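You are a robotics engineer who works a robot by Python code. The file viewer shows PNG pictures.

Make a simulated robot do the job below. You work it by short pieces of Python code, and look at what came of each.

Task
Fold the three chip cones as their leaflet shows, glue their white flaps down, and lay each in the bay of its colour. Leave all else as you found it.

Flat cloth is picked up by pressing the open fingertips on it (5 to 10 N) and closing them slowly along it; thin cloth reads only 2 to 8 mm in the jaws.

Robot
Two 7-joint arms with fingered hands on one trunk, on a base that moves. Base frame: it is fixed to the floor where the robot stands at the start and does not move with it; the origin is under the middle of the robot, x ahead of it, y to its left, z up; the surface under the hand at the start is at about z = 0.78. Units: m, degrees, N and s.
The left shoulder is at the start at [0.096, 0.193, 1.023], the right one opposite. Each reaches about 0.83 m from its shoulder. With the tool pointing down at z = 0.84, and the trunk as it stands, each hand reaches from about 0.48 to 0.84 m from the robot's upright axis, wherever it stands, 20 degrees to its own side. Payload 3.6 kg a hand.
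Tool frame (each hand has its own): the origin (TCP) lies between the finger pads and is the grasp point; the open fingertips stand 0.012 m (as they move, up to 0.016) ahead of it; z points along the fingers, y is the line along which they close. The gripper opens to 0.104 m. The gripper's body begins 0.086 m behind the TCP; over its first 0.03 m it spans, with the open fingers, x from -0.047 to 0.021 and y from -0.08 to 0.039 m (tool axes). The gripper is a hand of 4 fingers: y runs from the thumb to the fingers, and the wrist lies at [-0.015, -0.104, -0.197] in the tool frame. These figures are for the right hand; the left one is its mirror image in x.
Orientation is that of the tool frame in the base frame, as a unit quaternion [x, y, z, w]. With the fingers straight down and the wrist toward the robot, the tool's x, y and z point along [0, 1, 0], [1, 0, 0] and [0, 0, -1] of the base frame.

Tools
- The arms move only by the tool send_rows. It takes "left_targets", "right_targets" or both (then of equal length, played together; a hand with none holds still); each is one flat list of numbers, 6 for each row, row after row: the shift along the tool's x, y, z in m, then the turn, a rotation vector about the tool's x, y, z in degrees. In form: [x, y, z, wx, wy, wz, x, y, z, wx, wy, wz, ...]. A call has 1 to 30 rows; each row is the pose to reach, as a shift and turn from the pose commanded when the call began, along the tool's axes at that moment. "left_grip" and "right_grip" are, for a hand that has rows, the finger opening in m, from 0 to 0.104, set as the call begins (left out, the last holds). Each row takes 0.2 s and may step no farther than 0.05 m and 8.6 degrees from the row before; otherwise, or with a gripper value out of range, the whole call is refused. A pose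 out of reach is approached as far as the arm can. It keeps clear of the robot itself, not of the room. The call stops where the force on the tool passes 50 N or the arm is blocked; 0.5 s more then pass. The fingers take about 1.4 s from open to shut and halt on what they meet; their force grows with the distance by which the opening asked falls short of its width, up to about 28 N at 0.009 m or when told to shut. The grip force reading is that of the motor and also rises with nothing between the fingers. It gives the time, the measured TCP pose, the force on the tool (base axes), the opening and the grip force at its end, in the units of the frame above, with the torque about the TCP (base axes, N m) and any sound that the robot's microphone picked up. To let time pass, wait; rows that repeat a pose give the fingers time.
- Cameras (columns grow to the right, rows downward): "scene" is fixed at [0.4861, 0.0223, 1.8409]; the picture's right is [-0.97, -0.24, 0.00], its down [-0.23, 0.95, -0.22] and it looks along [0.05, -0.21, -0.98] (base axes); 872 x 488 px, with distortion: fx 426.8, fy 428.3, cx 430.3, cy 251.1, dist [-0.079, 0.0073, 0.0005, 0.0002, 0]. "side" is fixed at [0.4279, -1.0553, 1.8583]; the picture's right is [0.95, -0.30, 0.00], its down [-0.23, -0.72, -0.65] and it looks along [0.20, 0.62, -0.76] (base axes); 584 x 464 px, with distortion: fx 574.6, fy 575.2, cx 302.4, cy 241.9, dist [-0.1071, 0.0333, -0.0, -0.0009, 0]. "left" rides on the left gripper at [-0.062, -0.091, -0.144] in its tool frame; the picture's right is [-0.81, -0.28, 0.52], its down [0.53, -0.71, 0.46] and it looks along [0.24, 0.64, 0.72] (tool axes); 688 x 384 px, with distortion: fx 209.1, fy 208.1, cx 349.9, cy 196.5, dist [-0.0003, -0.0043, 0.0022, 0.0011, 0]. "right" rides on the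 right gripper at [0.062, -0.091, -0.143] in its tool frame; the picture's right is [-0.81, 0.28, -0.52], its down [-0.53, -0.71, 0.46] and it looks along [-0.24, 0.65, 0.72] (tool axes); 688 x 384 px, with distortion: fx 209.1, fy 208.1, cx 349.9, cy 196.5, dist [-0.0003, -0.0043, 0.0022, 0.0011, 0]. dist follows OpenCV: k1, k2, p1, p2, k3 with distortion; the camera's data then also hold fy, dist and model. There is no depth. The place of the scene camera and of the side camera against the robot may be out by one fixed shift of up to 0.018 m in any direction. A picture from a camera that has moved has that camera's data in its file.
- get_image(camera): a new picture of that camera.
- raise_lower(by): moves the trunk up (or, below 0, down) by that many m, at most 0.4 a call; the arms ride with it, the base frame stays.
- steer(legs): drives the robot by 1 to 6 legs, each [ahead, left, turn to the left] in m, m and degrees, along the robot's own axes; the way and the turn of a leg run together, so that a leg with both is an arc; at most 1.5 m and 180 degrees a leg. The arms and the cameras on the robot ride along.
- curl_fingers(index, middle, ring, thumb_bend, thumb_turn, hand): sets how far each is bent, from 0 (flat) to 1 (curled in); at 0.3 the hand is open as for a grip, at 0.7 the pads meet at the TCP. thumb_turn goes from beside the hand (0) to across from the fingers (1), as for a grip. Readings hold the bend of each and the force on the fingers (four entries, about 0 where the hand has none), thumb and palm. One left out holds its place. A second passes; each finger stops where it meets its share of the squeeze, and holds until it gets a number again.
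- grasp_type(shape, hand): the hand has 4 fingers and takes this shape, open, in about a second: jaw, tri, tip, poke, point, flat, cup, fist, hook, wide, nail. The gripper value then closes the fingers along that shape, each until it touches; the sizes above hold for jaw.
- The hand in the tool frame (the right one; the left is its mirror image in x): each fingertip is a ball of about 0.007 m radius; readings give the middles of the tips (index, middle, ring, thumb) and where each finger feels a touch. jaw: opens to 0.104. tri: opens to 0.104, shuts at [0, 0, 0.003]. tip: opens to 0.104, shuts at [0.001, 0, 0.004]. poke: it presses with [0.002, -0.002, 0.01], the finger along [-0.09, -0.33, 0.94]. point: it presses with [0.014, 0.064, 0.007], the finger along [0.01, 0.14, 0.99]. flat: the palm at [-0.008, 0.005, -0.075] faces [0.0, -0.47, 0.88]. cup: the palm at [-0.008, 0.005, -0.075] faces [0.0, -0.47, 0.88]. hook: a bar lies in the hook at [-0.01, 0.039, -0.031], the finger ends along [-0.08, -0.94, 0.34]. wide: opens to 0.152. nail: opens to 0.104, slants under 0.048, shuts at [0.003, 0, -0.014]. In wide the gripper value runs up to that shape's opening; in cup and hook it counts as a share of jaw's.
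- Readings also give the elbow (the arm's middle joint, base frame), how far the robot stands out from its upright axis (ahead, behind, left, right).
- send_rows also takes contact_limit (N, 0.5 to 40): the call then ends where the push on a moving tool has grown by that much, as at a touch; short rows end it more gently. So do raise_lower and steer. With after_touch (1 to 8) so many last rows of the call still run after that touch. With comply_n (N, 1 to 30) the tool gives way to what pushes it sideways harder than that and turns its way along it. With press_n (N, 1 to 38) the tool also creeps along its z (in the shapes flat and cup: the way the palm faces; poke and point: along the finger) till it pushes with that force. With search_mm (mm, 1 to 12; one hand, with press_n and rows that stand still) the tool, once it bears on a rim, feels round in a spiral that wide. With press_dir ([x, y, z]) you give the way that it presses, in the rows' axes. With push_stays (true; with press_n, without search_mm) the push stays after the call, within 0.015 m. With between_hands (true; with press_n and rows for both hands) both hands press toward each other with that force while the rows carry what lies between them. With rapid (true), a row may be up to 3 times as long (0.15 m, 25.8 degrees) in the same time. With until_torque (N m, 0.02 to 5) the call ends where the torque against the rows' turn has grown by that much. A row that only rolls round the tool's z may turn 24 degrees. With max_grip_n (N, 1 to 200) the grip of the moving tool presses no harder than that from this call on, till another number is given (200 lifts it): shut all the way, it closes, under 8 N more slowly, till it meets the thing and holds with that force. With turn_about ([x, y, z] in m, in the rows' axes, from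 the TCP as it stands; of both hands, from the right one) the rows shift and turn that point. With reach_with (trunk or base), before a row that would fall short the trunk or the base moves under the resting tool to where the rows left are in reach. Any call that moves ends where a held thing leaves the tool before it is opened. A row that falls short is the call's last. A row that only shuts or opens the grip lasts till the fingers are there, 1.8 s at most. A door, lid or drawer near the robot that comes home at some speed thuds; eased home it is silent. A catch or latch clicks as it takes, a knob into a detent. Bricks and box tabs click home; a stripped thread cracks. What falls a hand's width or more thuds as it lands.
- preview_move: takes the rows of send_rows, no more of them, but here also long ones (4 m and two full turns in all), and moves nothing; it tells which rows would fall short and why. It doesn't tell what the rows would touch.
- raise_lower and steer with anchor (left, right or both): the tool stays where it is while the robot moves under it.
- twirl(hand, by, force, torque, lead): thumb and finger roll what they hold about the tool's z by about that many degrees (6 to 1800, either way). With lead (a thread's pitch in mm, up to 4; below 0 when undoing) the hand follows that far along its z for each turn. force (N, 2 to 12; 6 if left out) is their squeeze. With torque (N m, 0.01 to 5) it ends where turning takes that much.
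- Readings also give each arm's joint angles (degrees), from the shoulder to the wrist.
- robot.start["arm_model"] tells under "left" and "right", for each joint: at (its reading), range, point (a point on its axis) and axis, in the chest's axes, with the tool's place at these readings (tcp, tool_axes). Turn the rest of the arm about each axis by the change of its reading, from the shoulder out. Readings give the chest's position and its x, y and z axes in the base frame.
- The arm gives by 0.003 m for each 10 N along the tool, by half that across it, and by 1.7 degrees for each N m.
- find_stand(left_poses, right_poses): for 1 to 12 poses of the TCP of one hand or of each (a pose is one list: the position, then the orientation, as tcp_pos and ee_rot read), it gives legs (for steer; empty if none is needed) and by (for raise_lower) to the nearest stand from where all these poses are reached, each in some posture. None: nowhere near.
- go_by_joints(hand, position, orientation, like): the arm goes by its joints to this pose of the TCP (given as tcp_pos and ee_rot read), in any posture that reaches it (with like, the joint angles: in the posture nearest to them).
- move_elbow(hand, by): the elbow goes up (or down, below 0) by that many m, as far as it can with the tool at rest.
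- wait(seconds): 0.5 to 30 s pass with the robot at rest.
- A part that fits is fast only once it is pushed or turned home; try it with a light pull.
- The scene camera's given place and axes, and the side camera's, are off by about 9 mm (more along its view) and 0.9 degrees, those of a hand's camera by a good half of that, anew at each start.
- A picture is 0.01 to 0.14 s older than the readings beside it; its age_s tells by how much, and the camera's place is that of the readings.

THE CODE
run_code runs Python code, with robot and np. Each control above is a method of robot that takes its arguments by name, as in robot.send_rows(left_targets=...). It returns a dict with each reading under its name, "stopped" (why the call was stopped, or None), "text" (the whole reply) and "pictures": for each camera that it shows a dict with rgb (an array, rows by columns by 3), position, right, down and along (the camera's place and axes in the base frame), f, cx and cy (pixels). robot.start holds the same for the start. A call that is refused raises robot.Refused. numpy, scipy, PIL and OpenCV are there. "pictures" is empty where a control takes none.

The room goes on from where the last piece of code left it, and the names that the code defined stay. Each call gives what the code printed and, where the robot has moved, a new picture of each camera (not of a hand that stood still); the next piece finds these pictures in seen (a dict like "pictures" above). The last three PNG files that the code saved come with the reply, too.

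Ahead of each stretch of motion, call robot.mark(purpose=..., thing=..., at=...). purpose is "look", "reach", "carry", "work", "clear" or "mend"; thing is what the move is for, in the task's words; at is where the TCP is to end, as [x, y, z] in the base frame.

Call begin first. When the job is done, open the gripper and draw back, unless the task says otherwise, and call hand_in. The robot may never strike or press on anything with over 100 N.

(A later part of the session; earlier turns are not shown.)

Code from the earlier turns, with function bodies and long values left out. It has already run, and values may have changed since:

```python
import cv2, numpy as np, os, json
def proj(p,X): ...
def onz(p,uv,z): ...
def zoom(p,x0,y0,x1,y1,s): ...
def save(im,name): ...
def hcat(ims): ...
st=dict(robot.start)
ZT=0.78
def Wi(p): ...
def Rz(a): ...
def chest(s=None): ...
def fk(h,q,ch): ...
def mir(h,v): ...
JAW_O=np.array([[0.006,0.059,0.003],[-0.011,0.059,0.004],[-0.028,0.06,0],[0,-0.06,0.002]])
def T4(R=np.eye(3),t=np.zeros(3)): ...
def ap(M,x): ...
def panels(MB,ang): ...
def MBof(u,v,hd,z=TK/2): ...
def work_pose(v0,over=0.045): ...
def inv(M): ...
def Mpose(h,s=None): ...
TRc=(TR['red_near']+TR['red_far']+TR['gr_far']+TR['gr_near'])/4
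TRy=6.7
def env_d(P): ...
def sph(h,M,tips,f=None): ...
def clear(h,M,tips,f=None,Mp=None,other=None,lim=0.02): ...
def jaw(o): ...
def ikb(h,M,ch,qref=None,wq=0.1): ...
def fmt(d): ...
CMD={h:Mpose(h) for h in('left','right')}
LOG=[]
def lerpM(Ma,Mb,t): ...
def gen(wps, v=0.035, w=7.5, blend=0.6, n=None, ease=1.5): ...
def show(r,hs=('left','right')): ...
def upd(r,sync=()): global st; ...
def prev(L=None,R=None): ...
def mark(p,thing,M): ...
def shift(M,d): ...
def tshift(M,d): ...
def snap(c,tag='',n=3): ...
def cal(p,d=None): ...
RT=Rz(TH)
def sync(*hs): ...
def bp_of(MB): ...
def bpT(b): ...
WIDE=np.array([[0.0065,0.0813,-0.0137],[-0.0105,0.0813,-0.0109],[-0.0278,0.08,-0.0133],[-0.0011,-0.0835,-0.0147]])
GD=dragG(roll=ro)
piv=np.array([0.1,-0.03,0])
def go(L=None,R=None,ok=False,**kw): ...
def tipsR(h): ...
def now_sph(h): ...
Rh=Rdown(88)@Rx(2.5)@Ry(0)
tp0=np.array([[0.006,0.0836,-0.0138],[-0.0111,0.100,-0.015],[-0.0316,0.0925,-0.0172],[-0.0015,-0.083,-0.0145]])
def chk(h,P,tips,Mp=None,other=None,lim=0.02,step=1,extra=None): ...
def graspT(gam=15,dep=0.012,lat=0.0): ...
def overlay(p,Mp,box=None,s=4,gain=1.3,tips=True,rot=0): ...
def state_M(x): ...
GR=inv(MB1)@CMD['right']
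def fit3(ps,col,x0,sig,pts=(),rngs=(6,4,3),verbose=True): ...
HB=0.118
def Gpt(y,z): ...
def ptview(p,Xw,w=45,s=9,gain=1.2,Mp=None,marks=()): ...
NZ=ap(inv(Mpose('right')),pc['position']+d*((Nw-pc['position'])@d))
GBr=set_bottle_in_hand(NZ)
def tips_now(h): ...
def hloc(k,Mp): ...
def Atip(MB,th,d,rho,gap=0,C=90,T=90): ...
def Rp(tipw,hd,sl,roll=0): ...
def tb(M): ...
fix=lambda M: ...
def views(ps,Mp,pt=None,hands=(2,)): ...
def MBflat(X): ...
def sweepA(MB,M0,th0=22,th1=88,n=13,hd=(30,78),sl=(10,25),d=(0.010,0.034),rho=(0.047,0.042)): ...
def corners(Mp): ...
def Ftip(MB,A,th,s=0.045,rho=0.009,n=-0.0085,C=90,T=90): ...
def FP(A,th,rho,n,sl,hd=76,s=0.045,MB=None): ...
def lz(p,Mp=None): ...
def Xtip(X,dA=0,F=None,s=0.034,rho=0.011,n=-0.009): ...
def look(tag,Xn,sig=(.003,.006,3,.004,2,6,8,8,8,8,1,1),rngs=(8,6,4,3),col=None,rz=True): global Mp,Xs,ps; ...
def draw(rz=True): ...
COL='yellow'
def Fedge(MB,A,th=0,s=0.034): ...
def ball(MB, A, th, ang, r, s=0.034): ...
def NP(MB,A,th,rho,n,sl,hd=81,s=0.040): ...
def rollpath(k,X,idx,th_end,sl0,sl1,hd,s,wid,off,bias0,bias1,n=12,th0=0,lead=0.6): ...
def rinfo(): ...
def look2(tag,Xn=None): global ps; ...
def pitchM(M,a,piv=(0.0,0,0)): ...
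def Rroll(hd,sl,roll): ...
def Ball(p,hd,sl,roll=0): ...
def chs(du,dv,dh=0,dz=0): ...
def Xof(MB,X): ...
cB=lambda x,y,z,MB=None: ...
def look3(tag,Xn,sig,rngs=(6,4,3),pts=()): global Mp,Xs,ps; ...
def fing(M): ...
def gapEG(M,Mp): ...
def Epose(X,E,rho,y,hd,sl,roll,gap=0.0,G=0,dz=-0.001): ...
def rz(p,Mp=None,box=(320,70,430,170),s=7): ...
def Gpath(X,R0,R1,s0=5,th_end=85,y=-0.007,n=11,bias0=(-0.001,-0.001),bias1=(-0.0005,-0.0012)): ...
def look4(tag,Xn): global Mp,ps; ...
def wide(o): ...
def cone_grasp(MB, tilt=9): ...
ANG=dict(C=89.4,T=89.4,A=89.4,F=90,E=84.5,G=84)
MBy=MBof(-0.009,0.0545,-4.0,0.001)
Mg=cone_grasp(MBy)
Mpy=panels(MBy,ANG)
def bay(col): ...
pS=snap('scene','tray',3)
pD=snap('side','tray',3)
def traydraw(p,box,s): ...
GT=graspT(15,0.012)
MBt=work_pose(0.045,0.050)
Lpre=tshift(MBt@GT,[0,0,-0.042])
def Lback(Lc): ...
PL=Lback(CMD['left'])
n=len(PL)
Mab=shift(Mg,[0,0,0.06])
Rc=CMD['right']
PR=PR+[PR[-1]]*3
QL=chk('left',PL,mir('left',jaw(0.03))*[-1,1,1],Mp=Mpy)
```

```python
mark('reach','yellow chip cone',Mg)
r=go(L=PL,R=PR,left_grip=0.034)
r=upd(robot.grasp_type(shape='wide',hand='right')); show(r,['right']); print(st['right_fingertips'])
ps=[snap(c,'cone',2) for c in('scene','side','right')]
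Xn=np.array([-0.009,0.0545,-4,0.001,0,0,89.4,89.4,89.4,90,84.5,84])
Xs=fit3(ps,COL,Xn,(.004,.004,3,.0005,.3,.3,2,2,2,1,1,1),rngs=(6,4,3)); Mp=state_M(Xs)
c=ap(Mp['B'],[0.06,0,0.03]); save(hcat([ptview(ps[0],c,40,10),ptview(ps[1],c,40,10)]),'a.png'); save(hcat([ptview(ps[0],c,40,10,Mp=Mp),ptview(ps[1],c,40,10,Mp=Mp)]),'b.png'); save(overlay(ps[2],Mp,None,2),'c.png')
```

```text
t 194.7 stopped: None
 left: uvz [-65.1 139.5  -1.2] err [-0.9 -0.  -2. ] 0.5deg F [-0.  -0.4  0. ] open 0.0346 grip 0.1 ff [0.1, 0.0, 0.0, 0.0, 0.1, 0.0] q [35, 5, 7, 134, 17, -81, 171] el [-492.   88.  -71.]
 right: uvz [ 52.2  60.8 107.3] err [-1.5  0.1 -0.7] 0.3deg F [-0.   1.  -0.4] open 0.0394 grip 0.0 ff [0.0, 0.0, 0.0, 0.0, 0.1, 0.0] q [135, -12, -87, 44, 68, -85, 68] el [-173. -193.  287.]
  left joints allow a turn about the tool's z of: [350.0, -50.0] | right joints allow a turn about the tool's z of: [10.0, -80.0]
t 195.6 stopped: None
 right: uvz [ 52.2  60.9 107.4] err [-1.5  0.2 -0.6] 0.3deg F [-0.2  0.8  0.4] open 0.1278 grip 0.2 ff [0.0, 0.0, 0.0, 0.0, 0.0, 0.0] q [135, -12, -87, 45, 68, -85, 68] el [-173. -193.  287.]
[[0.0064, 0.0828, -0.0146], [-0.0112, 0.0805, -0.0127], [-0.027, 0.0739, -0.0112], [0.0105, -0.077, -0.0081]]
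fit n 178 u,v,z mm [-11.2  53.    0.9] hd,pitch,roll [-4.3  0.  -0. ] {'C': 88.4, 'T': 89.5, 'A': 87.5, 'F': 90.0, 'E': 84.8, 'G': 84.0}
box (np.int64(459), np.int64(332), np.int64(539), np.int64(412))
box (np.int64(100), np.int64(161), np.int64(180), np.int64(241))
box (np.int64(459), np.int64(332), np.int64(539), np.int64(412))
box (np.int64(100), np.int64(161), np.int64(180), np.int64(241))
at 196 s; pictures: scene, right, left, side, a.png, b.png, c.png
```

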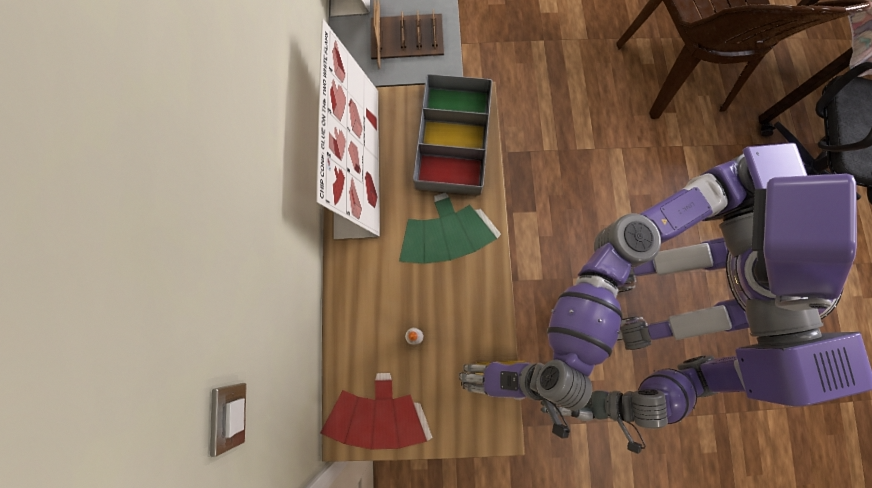

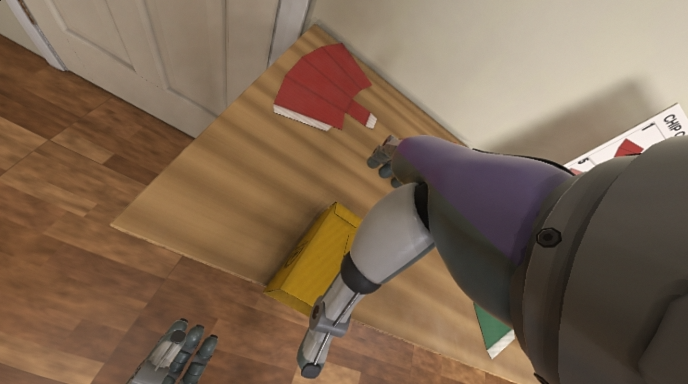

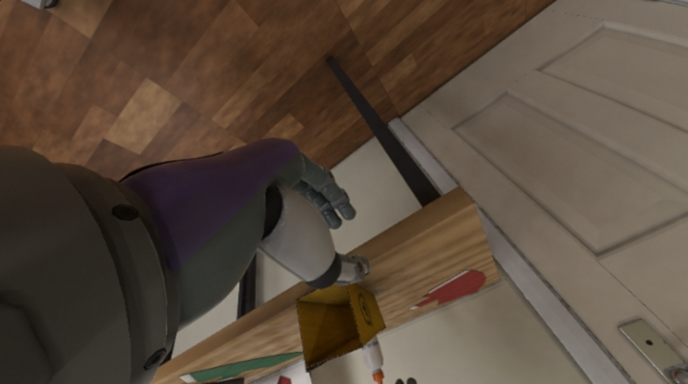

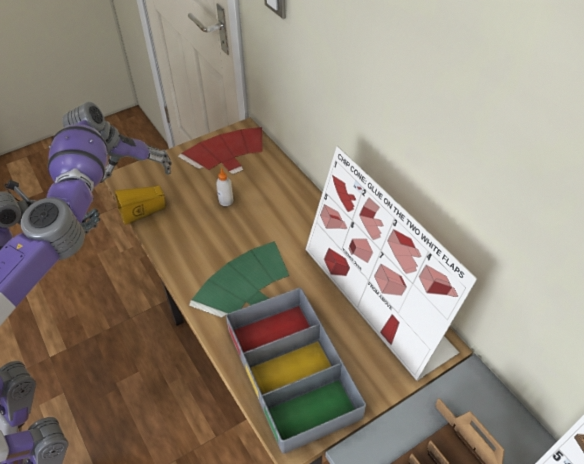

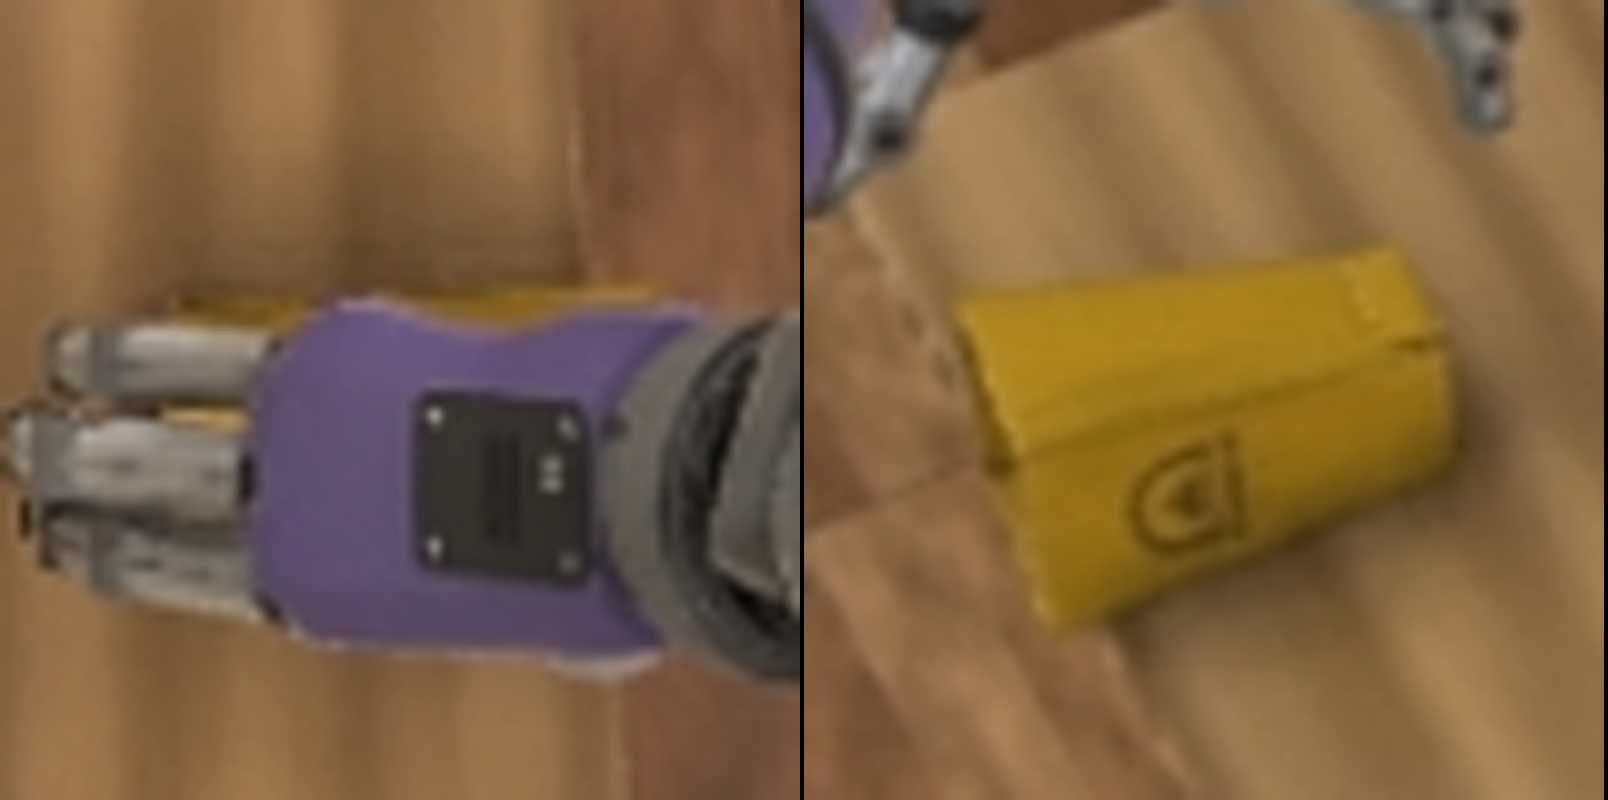

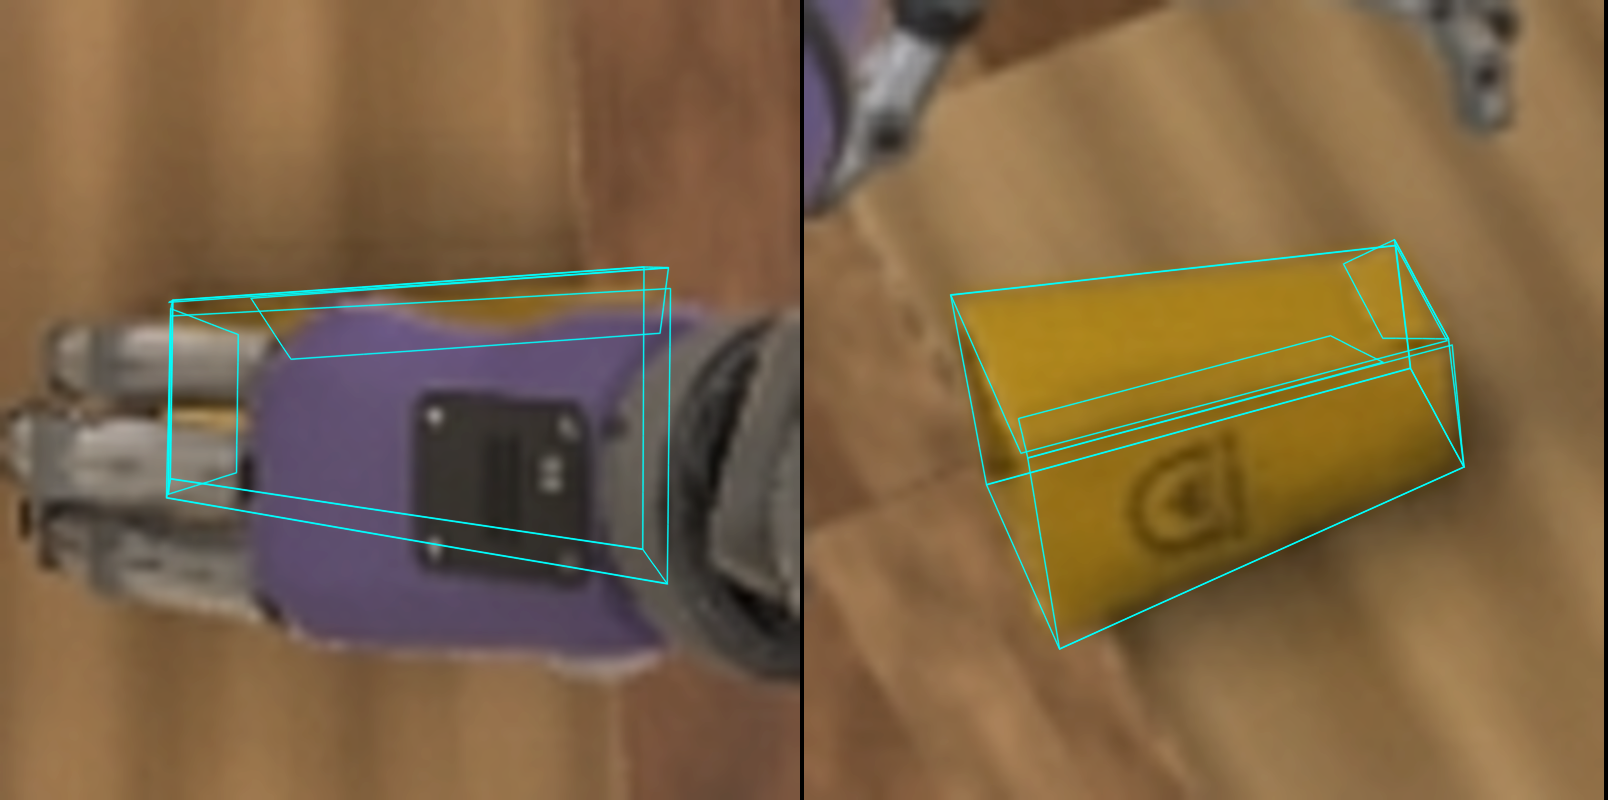

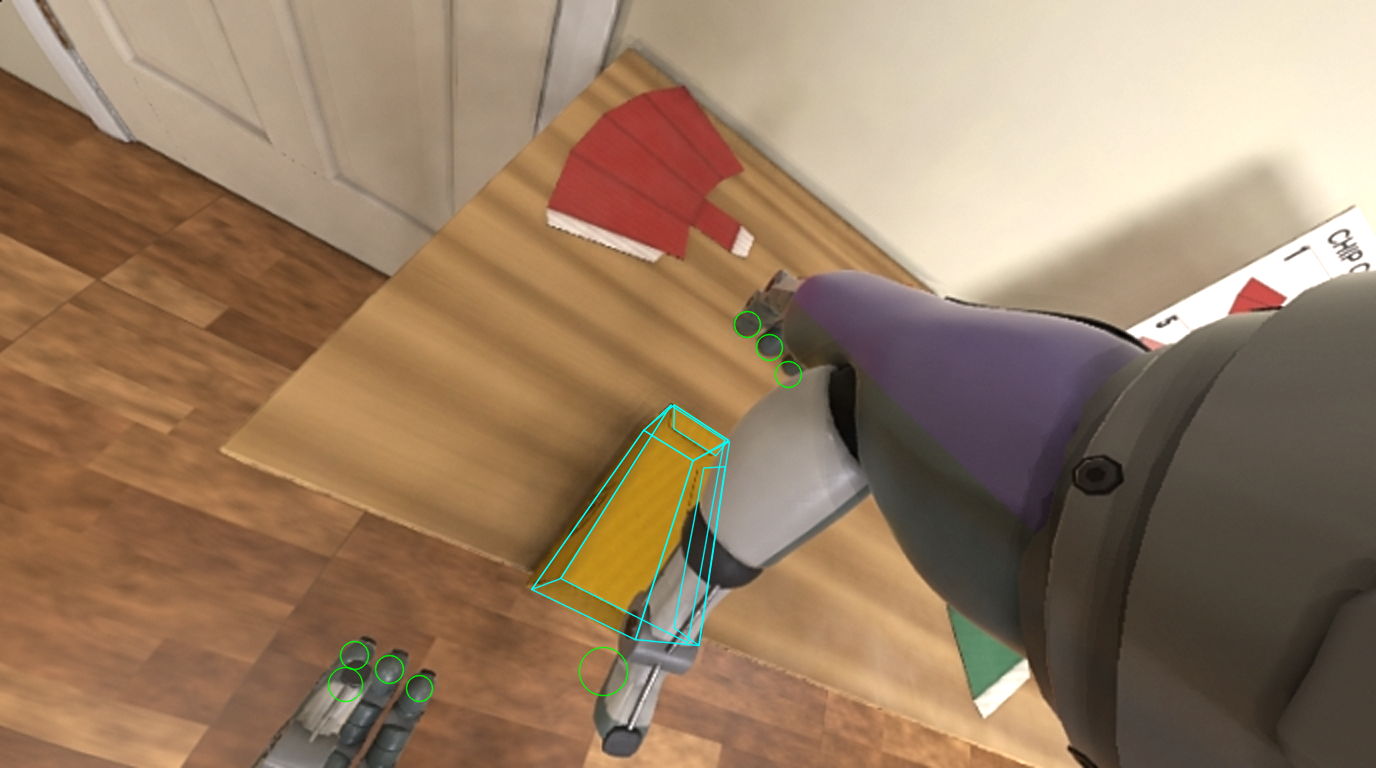

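```python
MBy=MBof(-0.0105,0.054,-4.2,0.001); Mg=cone_grasp(MBy); sync('right')
P=gen([CMD['right'],Mg],v=0.016); prev(R=P)
mark('reach','yellow chip cone',Mg)
r=go(R=P,right_grip=0.136)
print((ap(inv(MBy)@Mpose('right'),st['right_fingertips'])*1e3).round(1))
r=go(R=[Mg]*5,right_grip=0.095,max_grip_n=4)
print((ap(inv(MBy)@Mpose('right'),st['right_fingertips'])*1e3).round(1)); print(r.get('right_touch'))
ps=[snap(c,'conegrip',2) for c in('scene','side','right')]; Mp=panels(MBy,ANG)
save(hcat([ptview(ps[1],c,50,8),ptview(ps[1],c,50,8,Mp=Mp)]),'a.png'); save(overlay(ps[2],Mp,None,2),'c.png')
```

```text
preview: every row is in reach
right fingertips at the last pose, as now bent (base frame): [[0.426, 0.095, 0.83], [0.429, 0.078, 0.828], [0.43, 0.061, 0.83], [0.265, 0.06, 0.853]]
t 197.5 stopped: None
 right: uvz [53.1 60.5 46.8] err [ 0.8  0.6 -1.2] 0.4deg F [ 0.1 -0.8 -0.7] open 0.1372 grip 0.1 ff [0.0, 0.0, 0.0, 0.0, 0.1, 0.0] q [128, -11, -89, 47, 65, -82, 71] el [-167. -199.  250.]
  right joints allow a turn about the tool's z of: [10.0, -80.0]
[[136.7  16.   41. ]
 [137.8   0.1  39.3]
 [139.6 -17.3  44. ]
 [-10.2  11.5  66.1]]
t 199.2 stopped: None
 right: uvz [51.3 59.6 48.3] err [-1.  -0.3  0.3] 0.1deg F [-0.1  0.2  2.1] open 0.1123 grip 4.0 ff [4.2, 2.7, 0.5, 0.0, 8.0, 0.0] q [129, -11, -89, 47, 65, -82, 71] el [-169. -201.  253.]
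  left_mean force: [0.03, -0.09, 0.04] | right_mean force: [-0.06, 0.05, 1.22] | right_touch: [[0.0057, 0.0554, -0.0035], [-0.0115, 0.0549, 0.0043], [-0.0272, 0.0543, -0.0002], [0.0011, -0.0599, -0.0116]] | right joints allow a turn about the tool's z of: [10.0, -80.0]
[[121.7  15.7  36.7]
 [120.4  -0.8  35. ]
 [120.2 -18.1  38.5]
 [ -3.8  11.2  59. ]]
[[0.0057, 0.0554, -0.0035], [-0.0115, 0.0549, 0.0043], [-0.0272, 0.0543, -0.0002], [0.0011, -0.0599, -0.0116]]
box (np.int64(90), np.int64(151), np.int64(190), np.int64(251))
box (np.int64(90), np.int64(151), np.int64(190), np.int64(251))
at 199 s; pictures: scene, right, side, a.png, c.png
```

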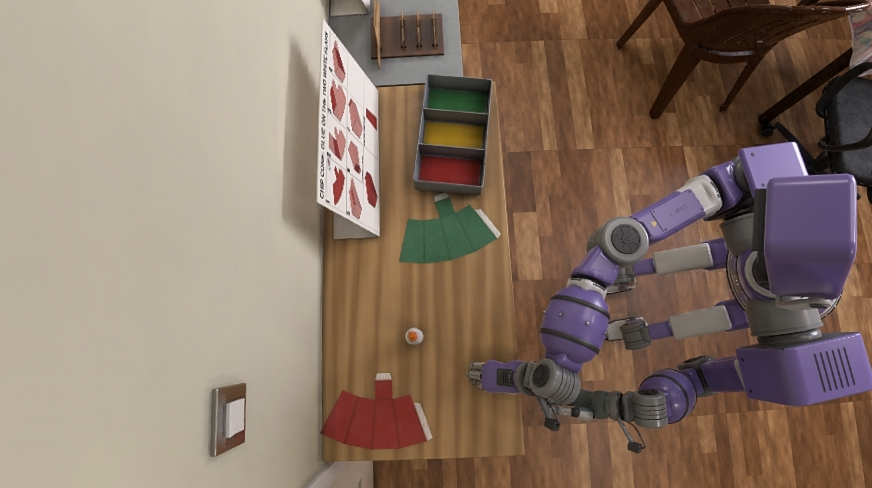

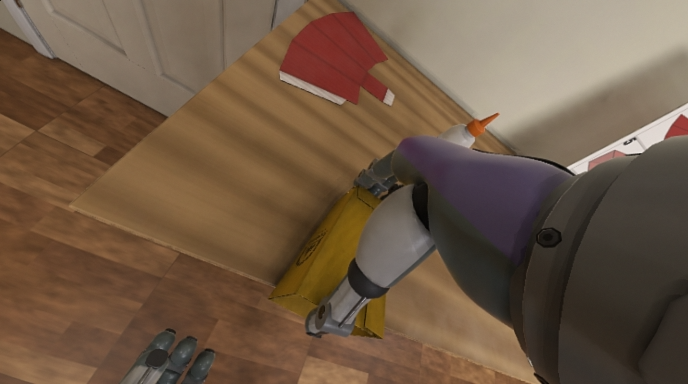

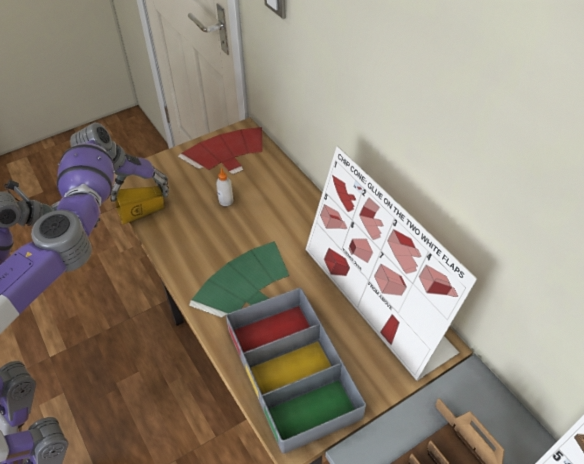

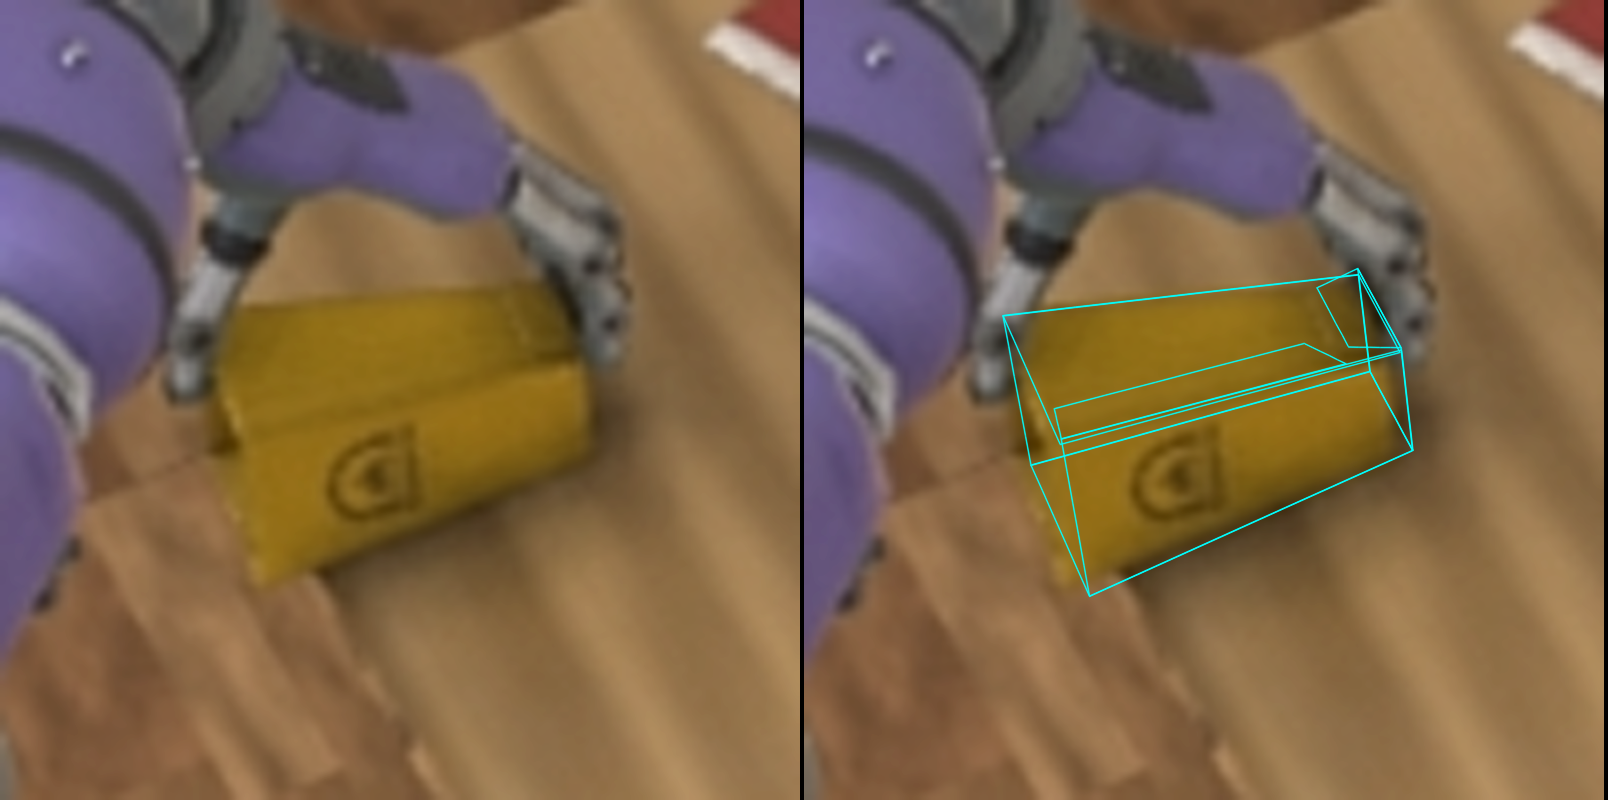

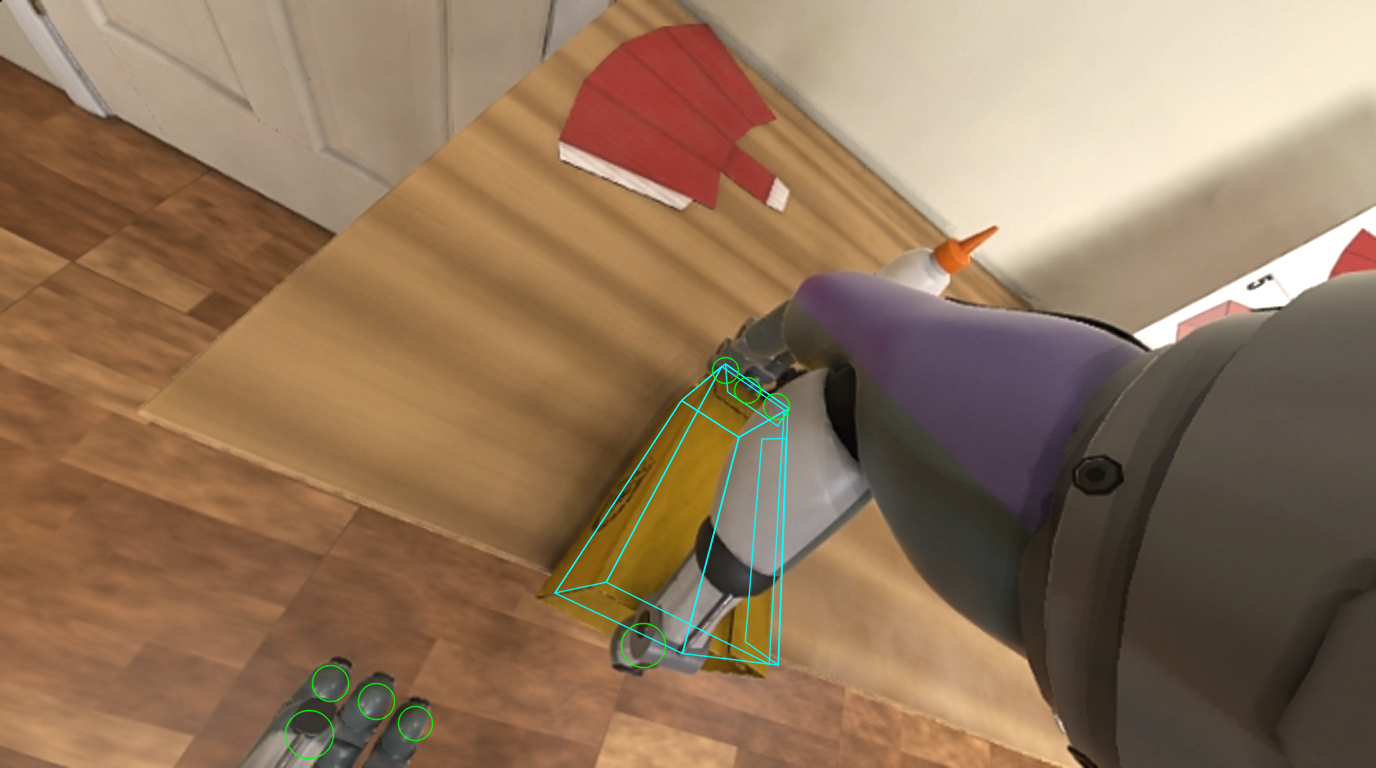

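```python
Xn=np.array([-0.0145,0.054,-4.2,0.003,1.5,0,89.4,89.4,89.4,90,84.5,84])
Xs=fit3(ps,COL,Xn,(.003,.003,2,.003,2,2,.5,.5,.5,.5,.5,.5),rngs=(6,4,3)); Mp=state_M(Xs)
GC=inv(Mp['B'])@Mpose('right')
def bay_place(col,GC,x=-0.063): return bay(col)@T4(t=[x,0,0.0045])@GC
Mpl=bay_place('yellow',GC); print(tb(Mpl),(ap(inv(bay('yellow'))@Mpl,st['right_fingertips'])*1e3).round(1))
sync('right'); Rc=CMD['right']
Mhi=shift(Mpl,[0,0,0.072])
P=gen([Rc,shift(Rc,[0.002,-0.004,0.045]),shift(lerpM(Rc,Mhi,0.3),[0,0,0.065]),shift(lerpM(Rc,Mhi,0.85),[0,0,0.028]),Mhi],v=0.035,ease=2.5)
chk('right',P,tipsR('right'),other=now_sph('left'))
cc=[ap(M@inv(GC),[[0,.034,0],[0,-.034,0],[.115,.021,0],[.115,-.021,0]]) for M in P]; print('cone-tray clearance',min(env_d(c)['tray'].min() for c in cc)); prev(R=P)
mark('carry','yellow chip cone',Mpl)
r=go(R=P)
ps=[snap(c,'overbay',2) for c in('scene','side','right')]
MBn=Mpose('right')@inv(GC); Mp=panels(MBn,ANG); c=ap(MBn,[0.06,0,0])
save(hcat([ptview(ps[0],c,60,6,Mp=Mp),ptview(ps[1],c,70,6,Mp=Mp)]),'a.png'); save(overlay(ps[2],Mp,None,2),'c.png')
```

```text
fit n 98 u,v,z mm [-15.6  56.7   2.5] hd,pitch,roll [-4.2  0.6 -1. ] {'C': 89.4, 'T': 89.4, 'A': 89.4, 'F': 90.0, 'E': 84.5, 'G': 84.0}
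[ 128.6 -552.2   51.2] [[ 63.5  12.7  41.2]
 [ 62.3  -3.8  39.3]
 [ 62.1 -21.1  42.5]
 [-62.1   7.9  62.2]]
right 22 rows margin 13 maxstep 8 (array([129., -10., -88.,  48.,  64., -83.,  71.]), array([134.,  56., -82.,  51.,  80., -75.,  11.]))
    
cone-tray clearance 0.015499999999999875
preview: every row is in reach
right fingertips at the last pose, as now bent (base frame): [[0.638, -0.484, 0.893], [0.638, -0.502, 0.891], [0.641, -0.518, 0.894], [0.515, -0.504, 0.914]]
t 204.1 stopped: None
 right: uvz [ 129.9 -552.7  122. ] err [ 1.3 -0.4 -1.2] 0.3deg F [-0.2  0.8 -0.7] open 0.1125 grip 4.2 ff [4.0, 2.6, 0.5, 0.0, 7.4, 0.0] q [133, 56, -80, 51, 79, -75, 10] el [-230. -536.  268.]
  right_touch: [[0.0059, 0.0544, -0.0016], [-0.0107, 0.0553, 0.0041], [-0.0265, 0.0537, 0.0005], [0.0019, -0.0592, -0.0101]] | right joints allow a turn about the tool's z of: [70.0, -30.0]
box (np.int64(395), np.int64(65), np.int64(515), np.int64(185))
box (np.int64(219), np.int64(284), np.int64(359), np.int64(424))
at 204 s; pictures: scene, right, side, a.png, c.png
```

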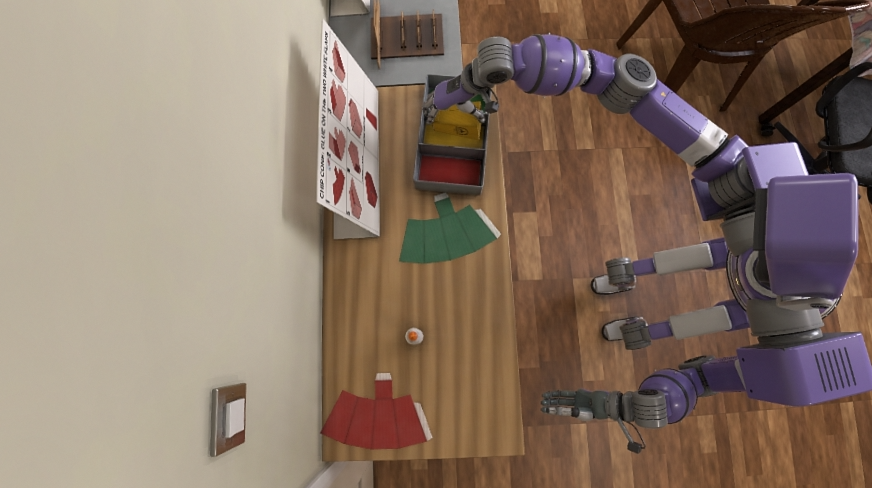

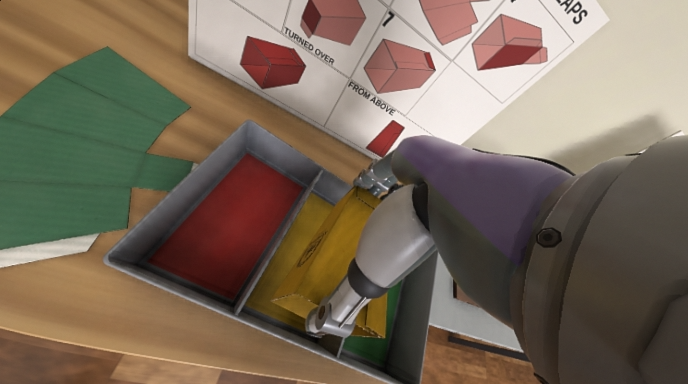

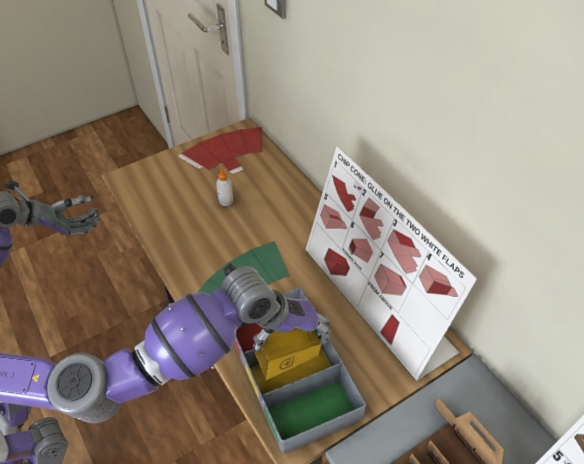

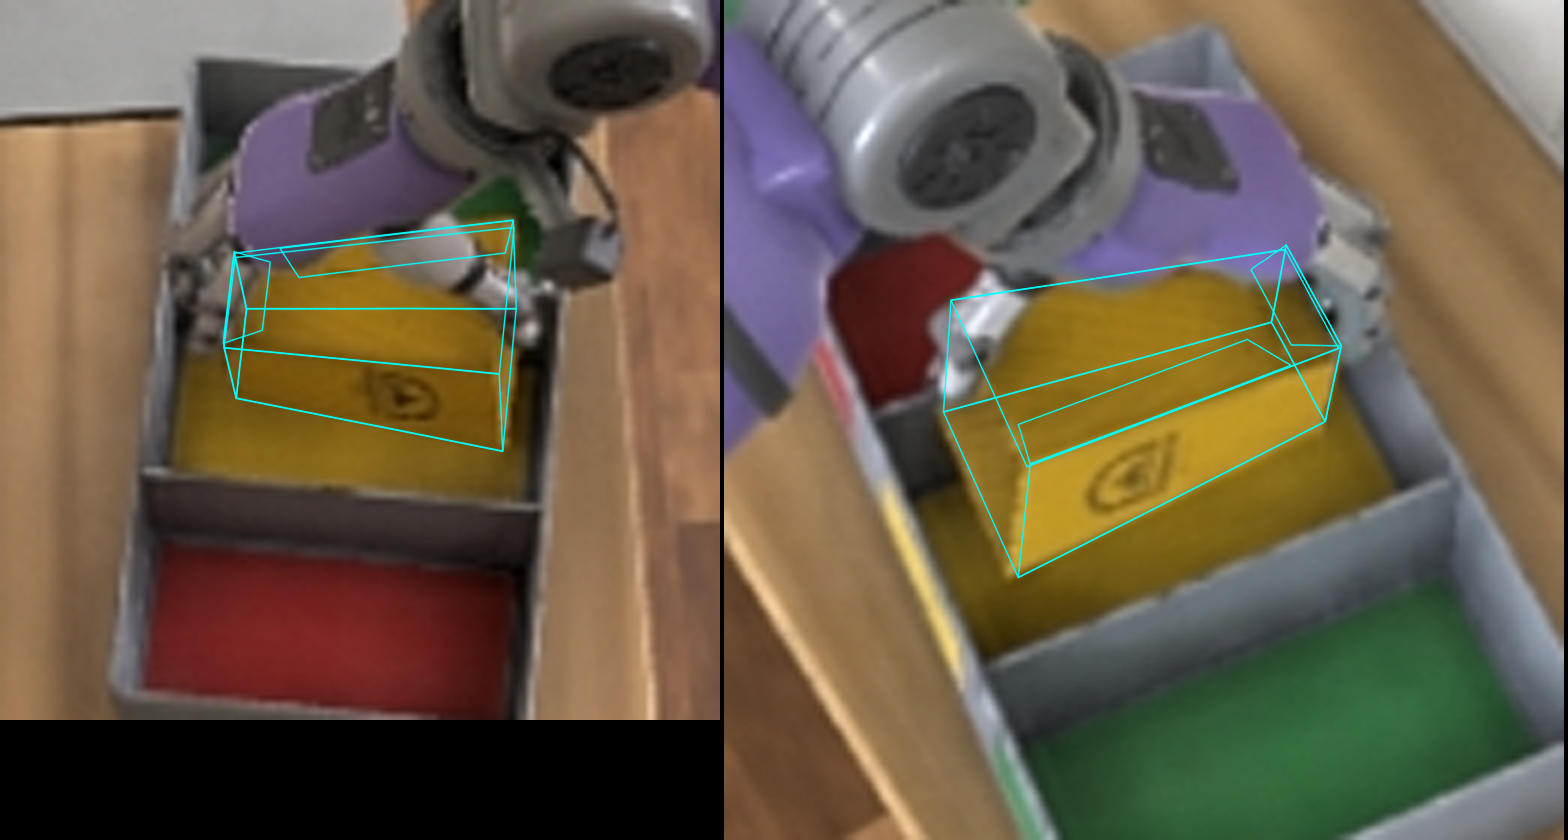

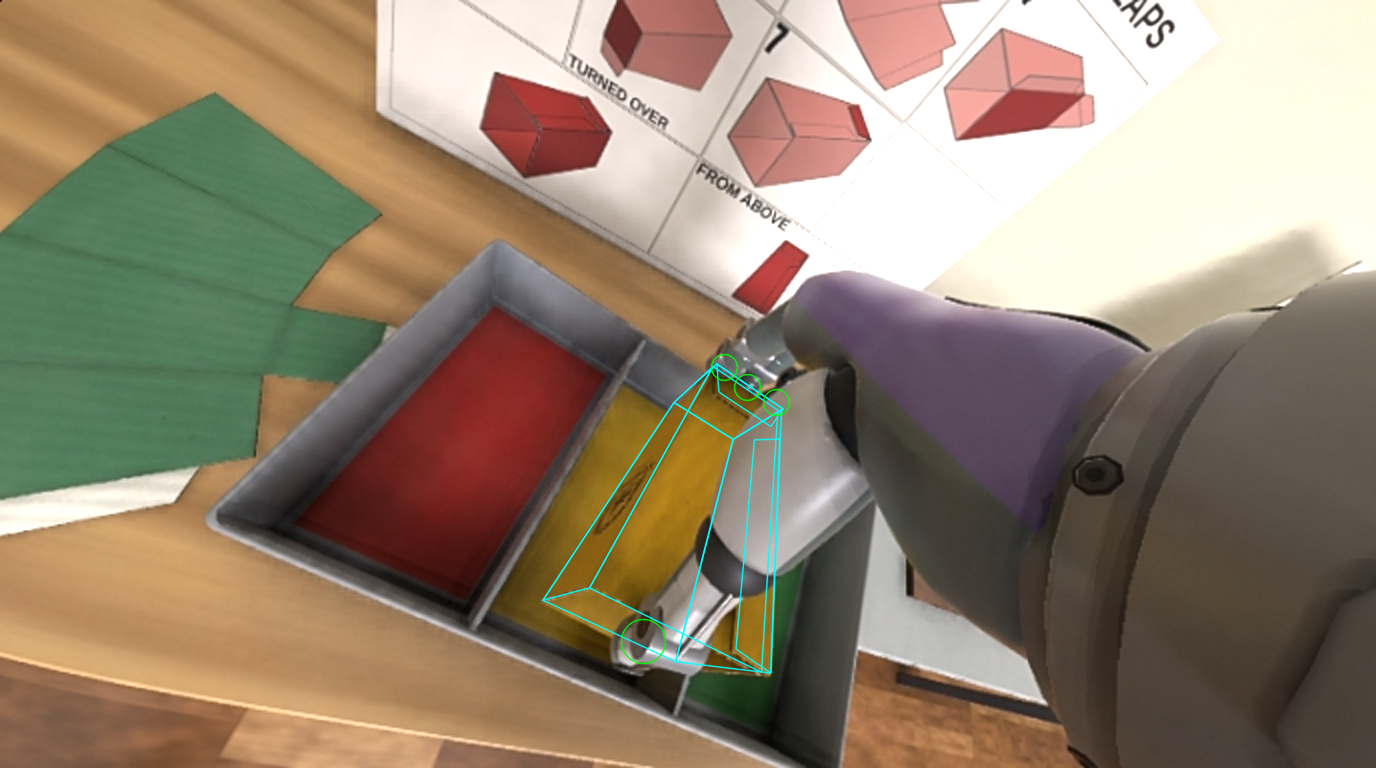

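```python
pc=cal(ps[2])
for nm,uv in dict(red_near_out=(206,519),red_near_in=(218,516),red_far=(497,241),ry_far=(643,342),ry_near=(474,626),yg_near=(680,714)).items():
    X=onz(pc,np.array([uv])/2-0.25,ZT+0.061); print(nm,(ap(inv(bay('yellow')),np.ravel(X))*1e3).round(1))
save(traydraw(ps[2],(80,100,460,384),4),'a.png')
```

```text
red_near_out [-82.  150.4  61. ]
red_near_in [-79.8 148.3  61. ]
red_far [ 87.8 150.   61. ]
ry_far [84.9 50.7 61. ]
ry_near [-79.6  50.3  61. ]
yg_near [-79.8 -51.8  61. ]
at 204 s; pictures: a.png
```

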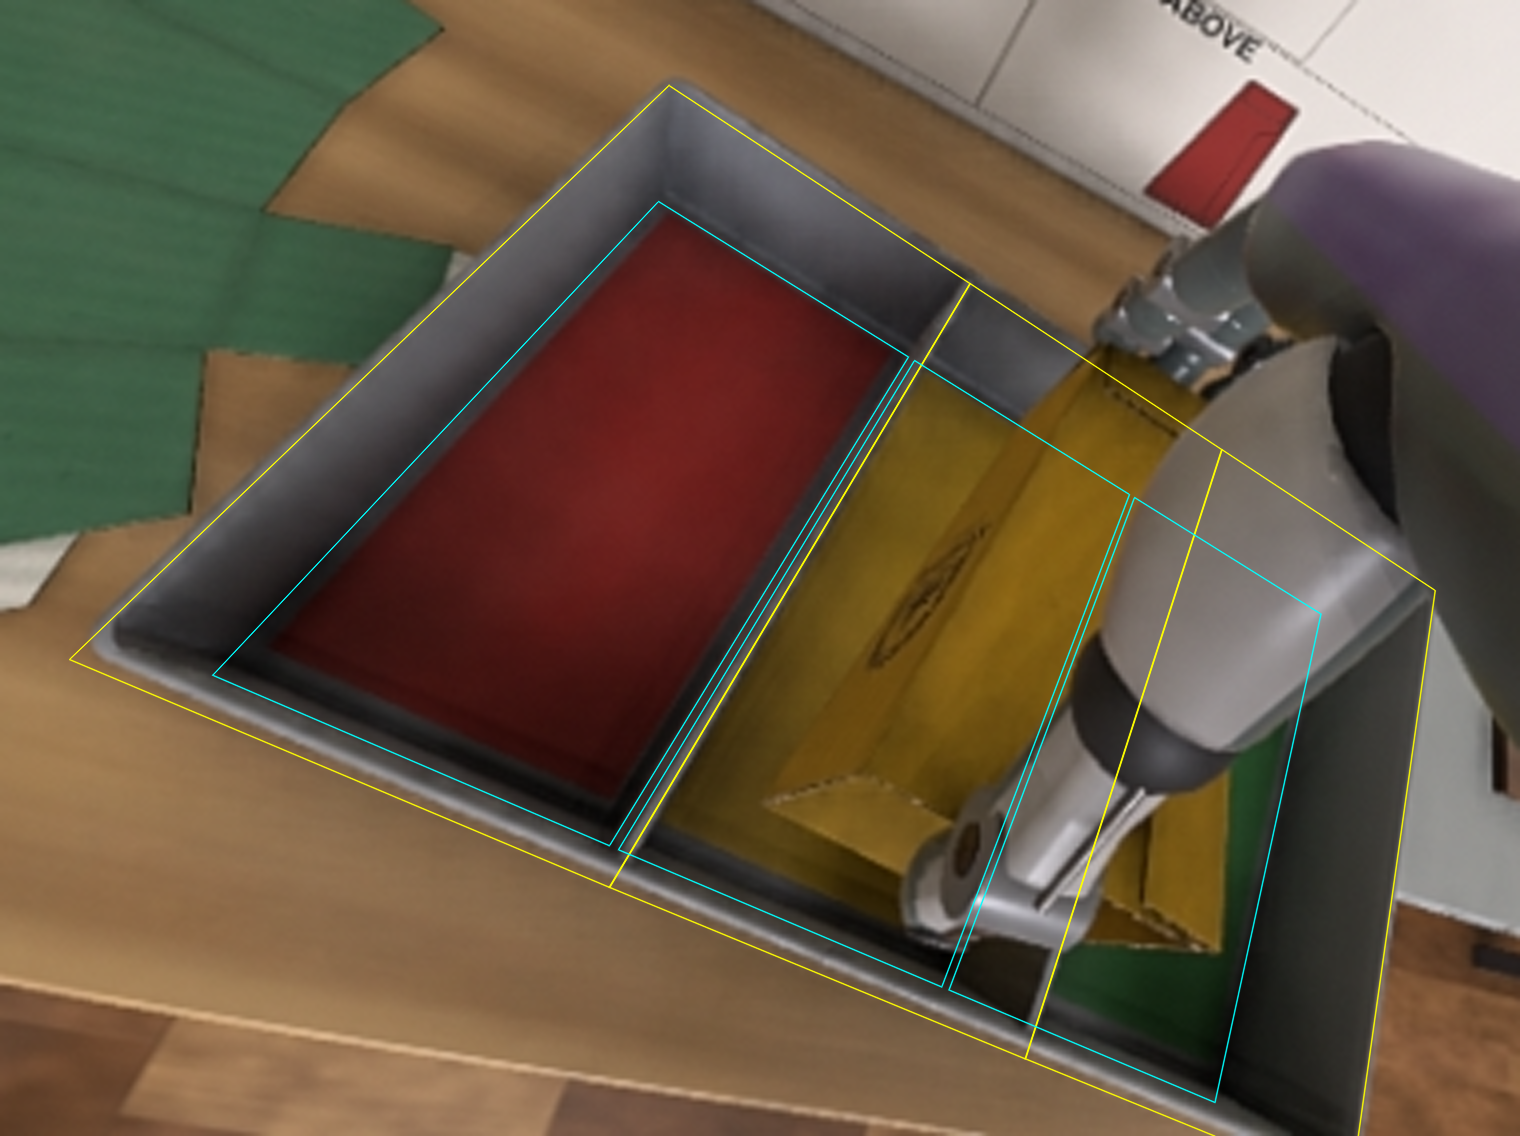

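```python
Mpl=bay_place('yellow',GC,-0.0645); sync('right')
mark('carry','yellow chip cone',Mpl)
r=go(R=gen([CMD['right'],shift(Mpl,[0,0,0.008])],v=0.018))
r=go(R=[shift(Mpl,[0,0,z]) for z in(0.004,0.0,-0.003)],contact_limit=1.0,ok=True)
print((ap(inv(bay('yellow'))@Mpose('right'),st['right_fingertips'])*1e3).round(1), (inv(bay('yellow'))@Mpose('right')@inv(GC))[:3,3]*1e3)
```

```text
t 205.5 stopped: None
 right: uvz [ 126.3 -551.9   59.2] err [-0.8  0.1  0. ] 0.4deg F [-0.1  1.2  0.4] open 0.1122 grip 3.9 ff [3.9, 2.4, 0.6, 0.0, 7.4, 0.0] q [124, 59, -79, 56, 79, -68, 14] el [-243. -550.  241.]
  right_touch: [[0.0071, 0.0556, -0.0025], [-0.0105, 0.0543, 0.0044], [-0.027, 0.0552, -0.0009], [-0.0004, -0.059, -0.0107]] | right joints allow a turn about the tool's z of: [70.0, -30.0]
t 206.7 stopped: stopped in row 3 (right hand): the force on the tool changed by as much as was asked; the commanded pose now lies on the row's line, as far along as the tool got
 right: uvz [ 126.4 -550.9   54.2] err [-0.7  1.1  6. ] 0.5deg F [-0.4  0.4  0.6] open 0.1127 grip 4.0 ff [3.8, 2.4, 0.6, 0.0, 7.1, 0.0] q [127, 59, -84, 57, 81, -66, 14] el [-238. -552.  242.]
  right_touch: [[0.0074, 0.0549, -0.0024], [-0.0102, 0.0549, 0.0044], [-0.0266, 0.0544, 0.0001], [0.0001, -0.0583, -0.0098]] | right joints allow a turn about the tool's z of: [70.0, -30.0] | stopped in row 3 (right hand): the force on the tool changed by as much as was asked; the commanded pose now lies on the row's line, as far along as the tool got
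[[ 61.3  13.7  44.7]
 [ 59.   -1.7  42.1]
 [ 60.1 -18.8  46.7]
 [-62.7   7.7  65.5]] [-64.9883   1.3575   7.0436]
at 207 s; pictures: scene, right, side
```

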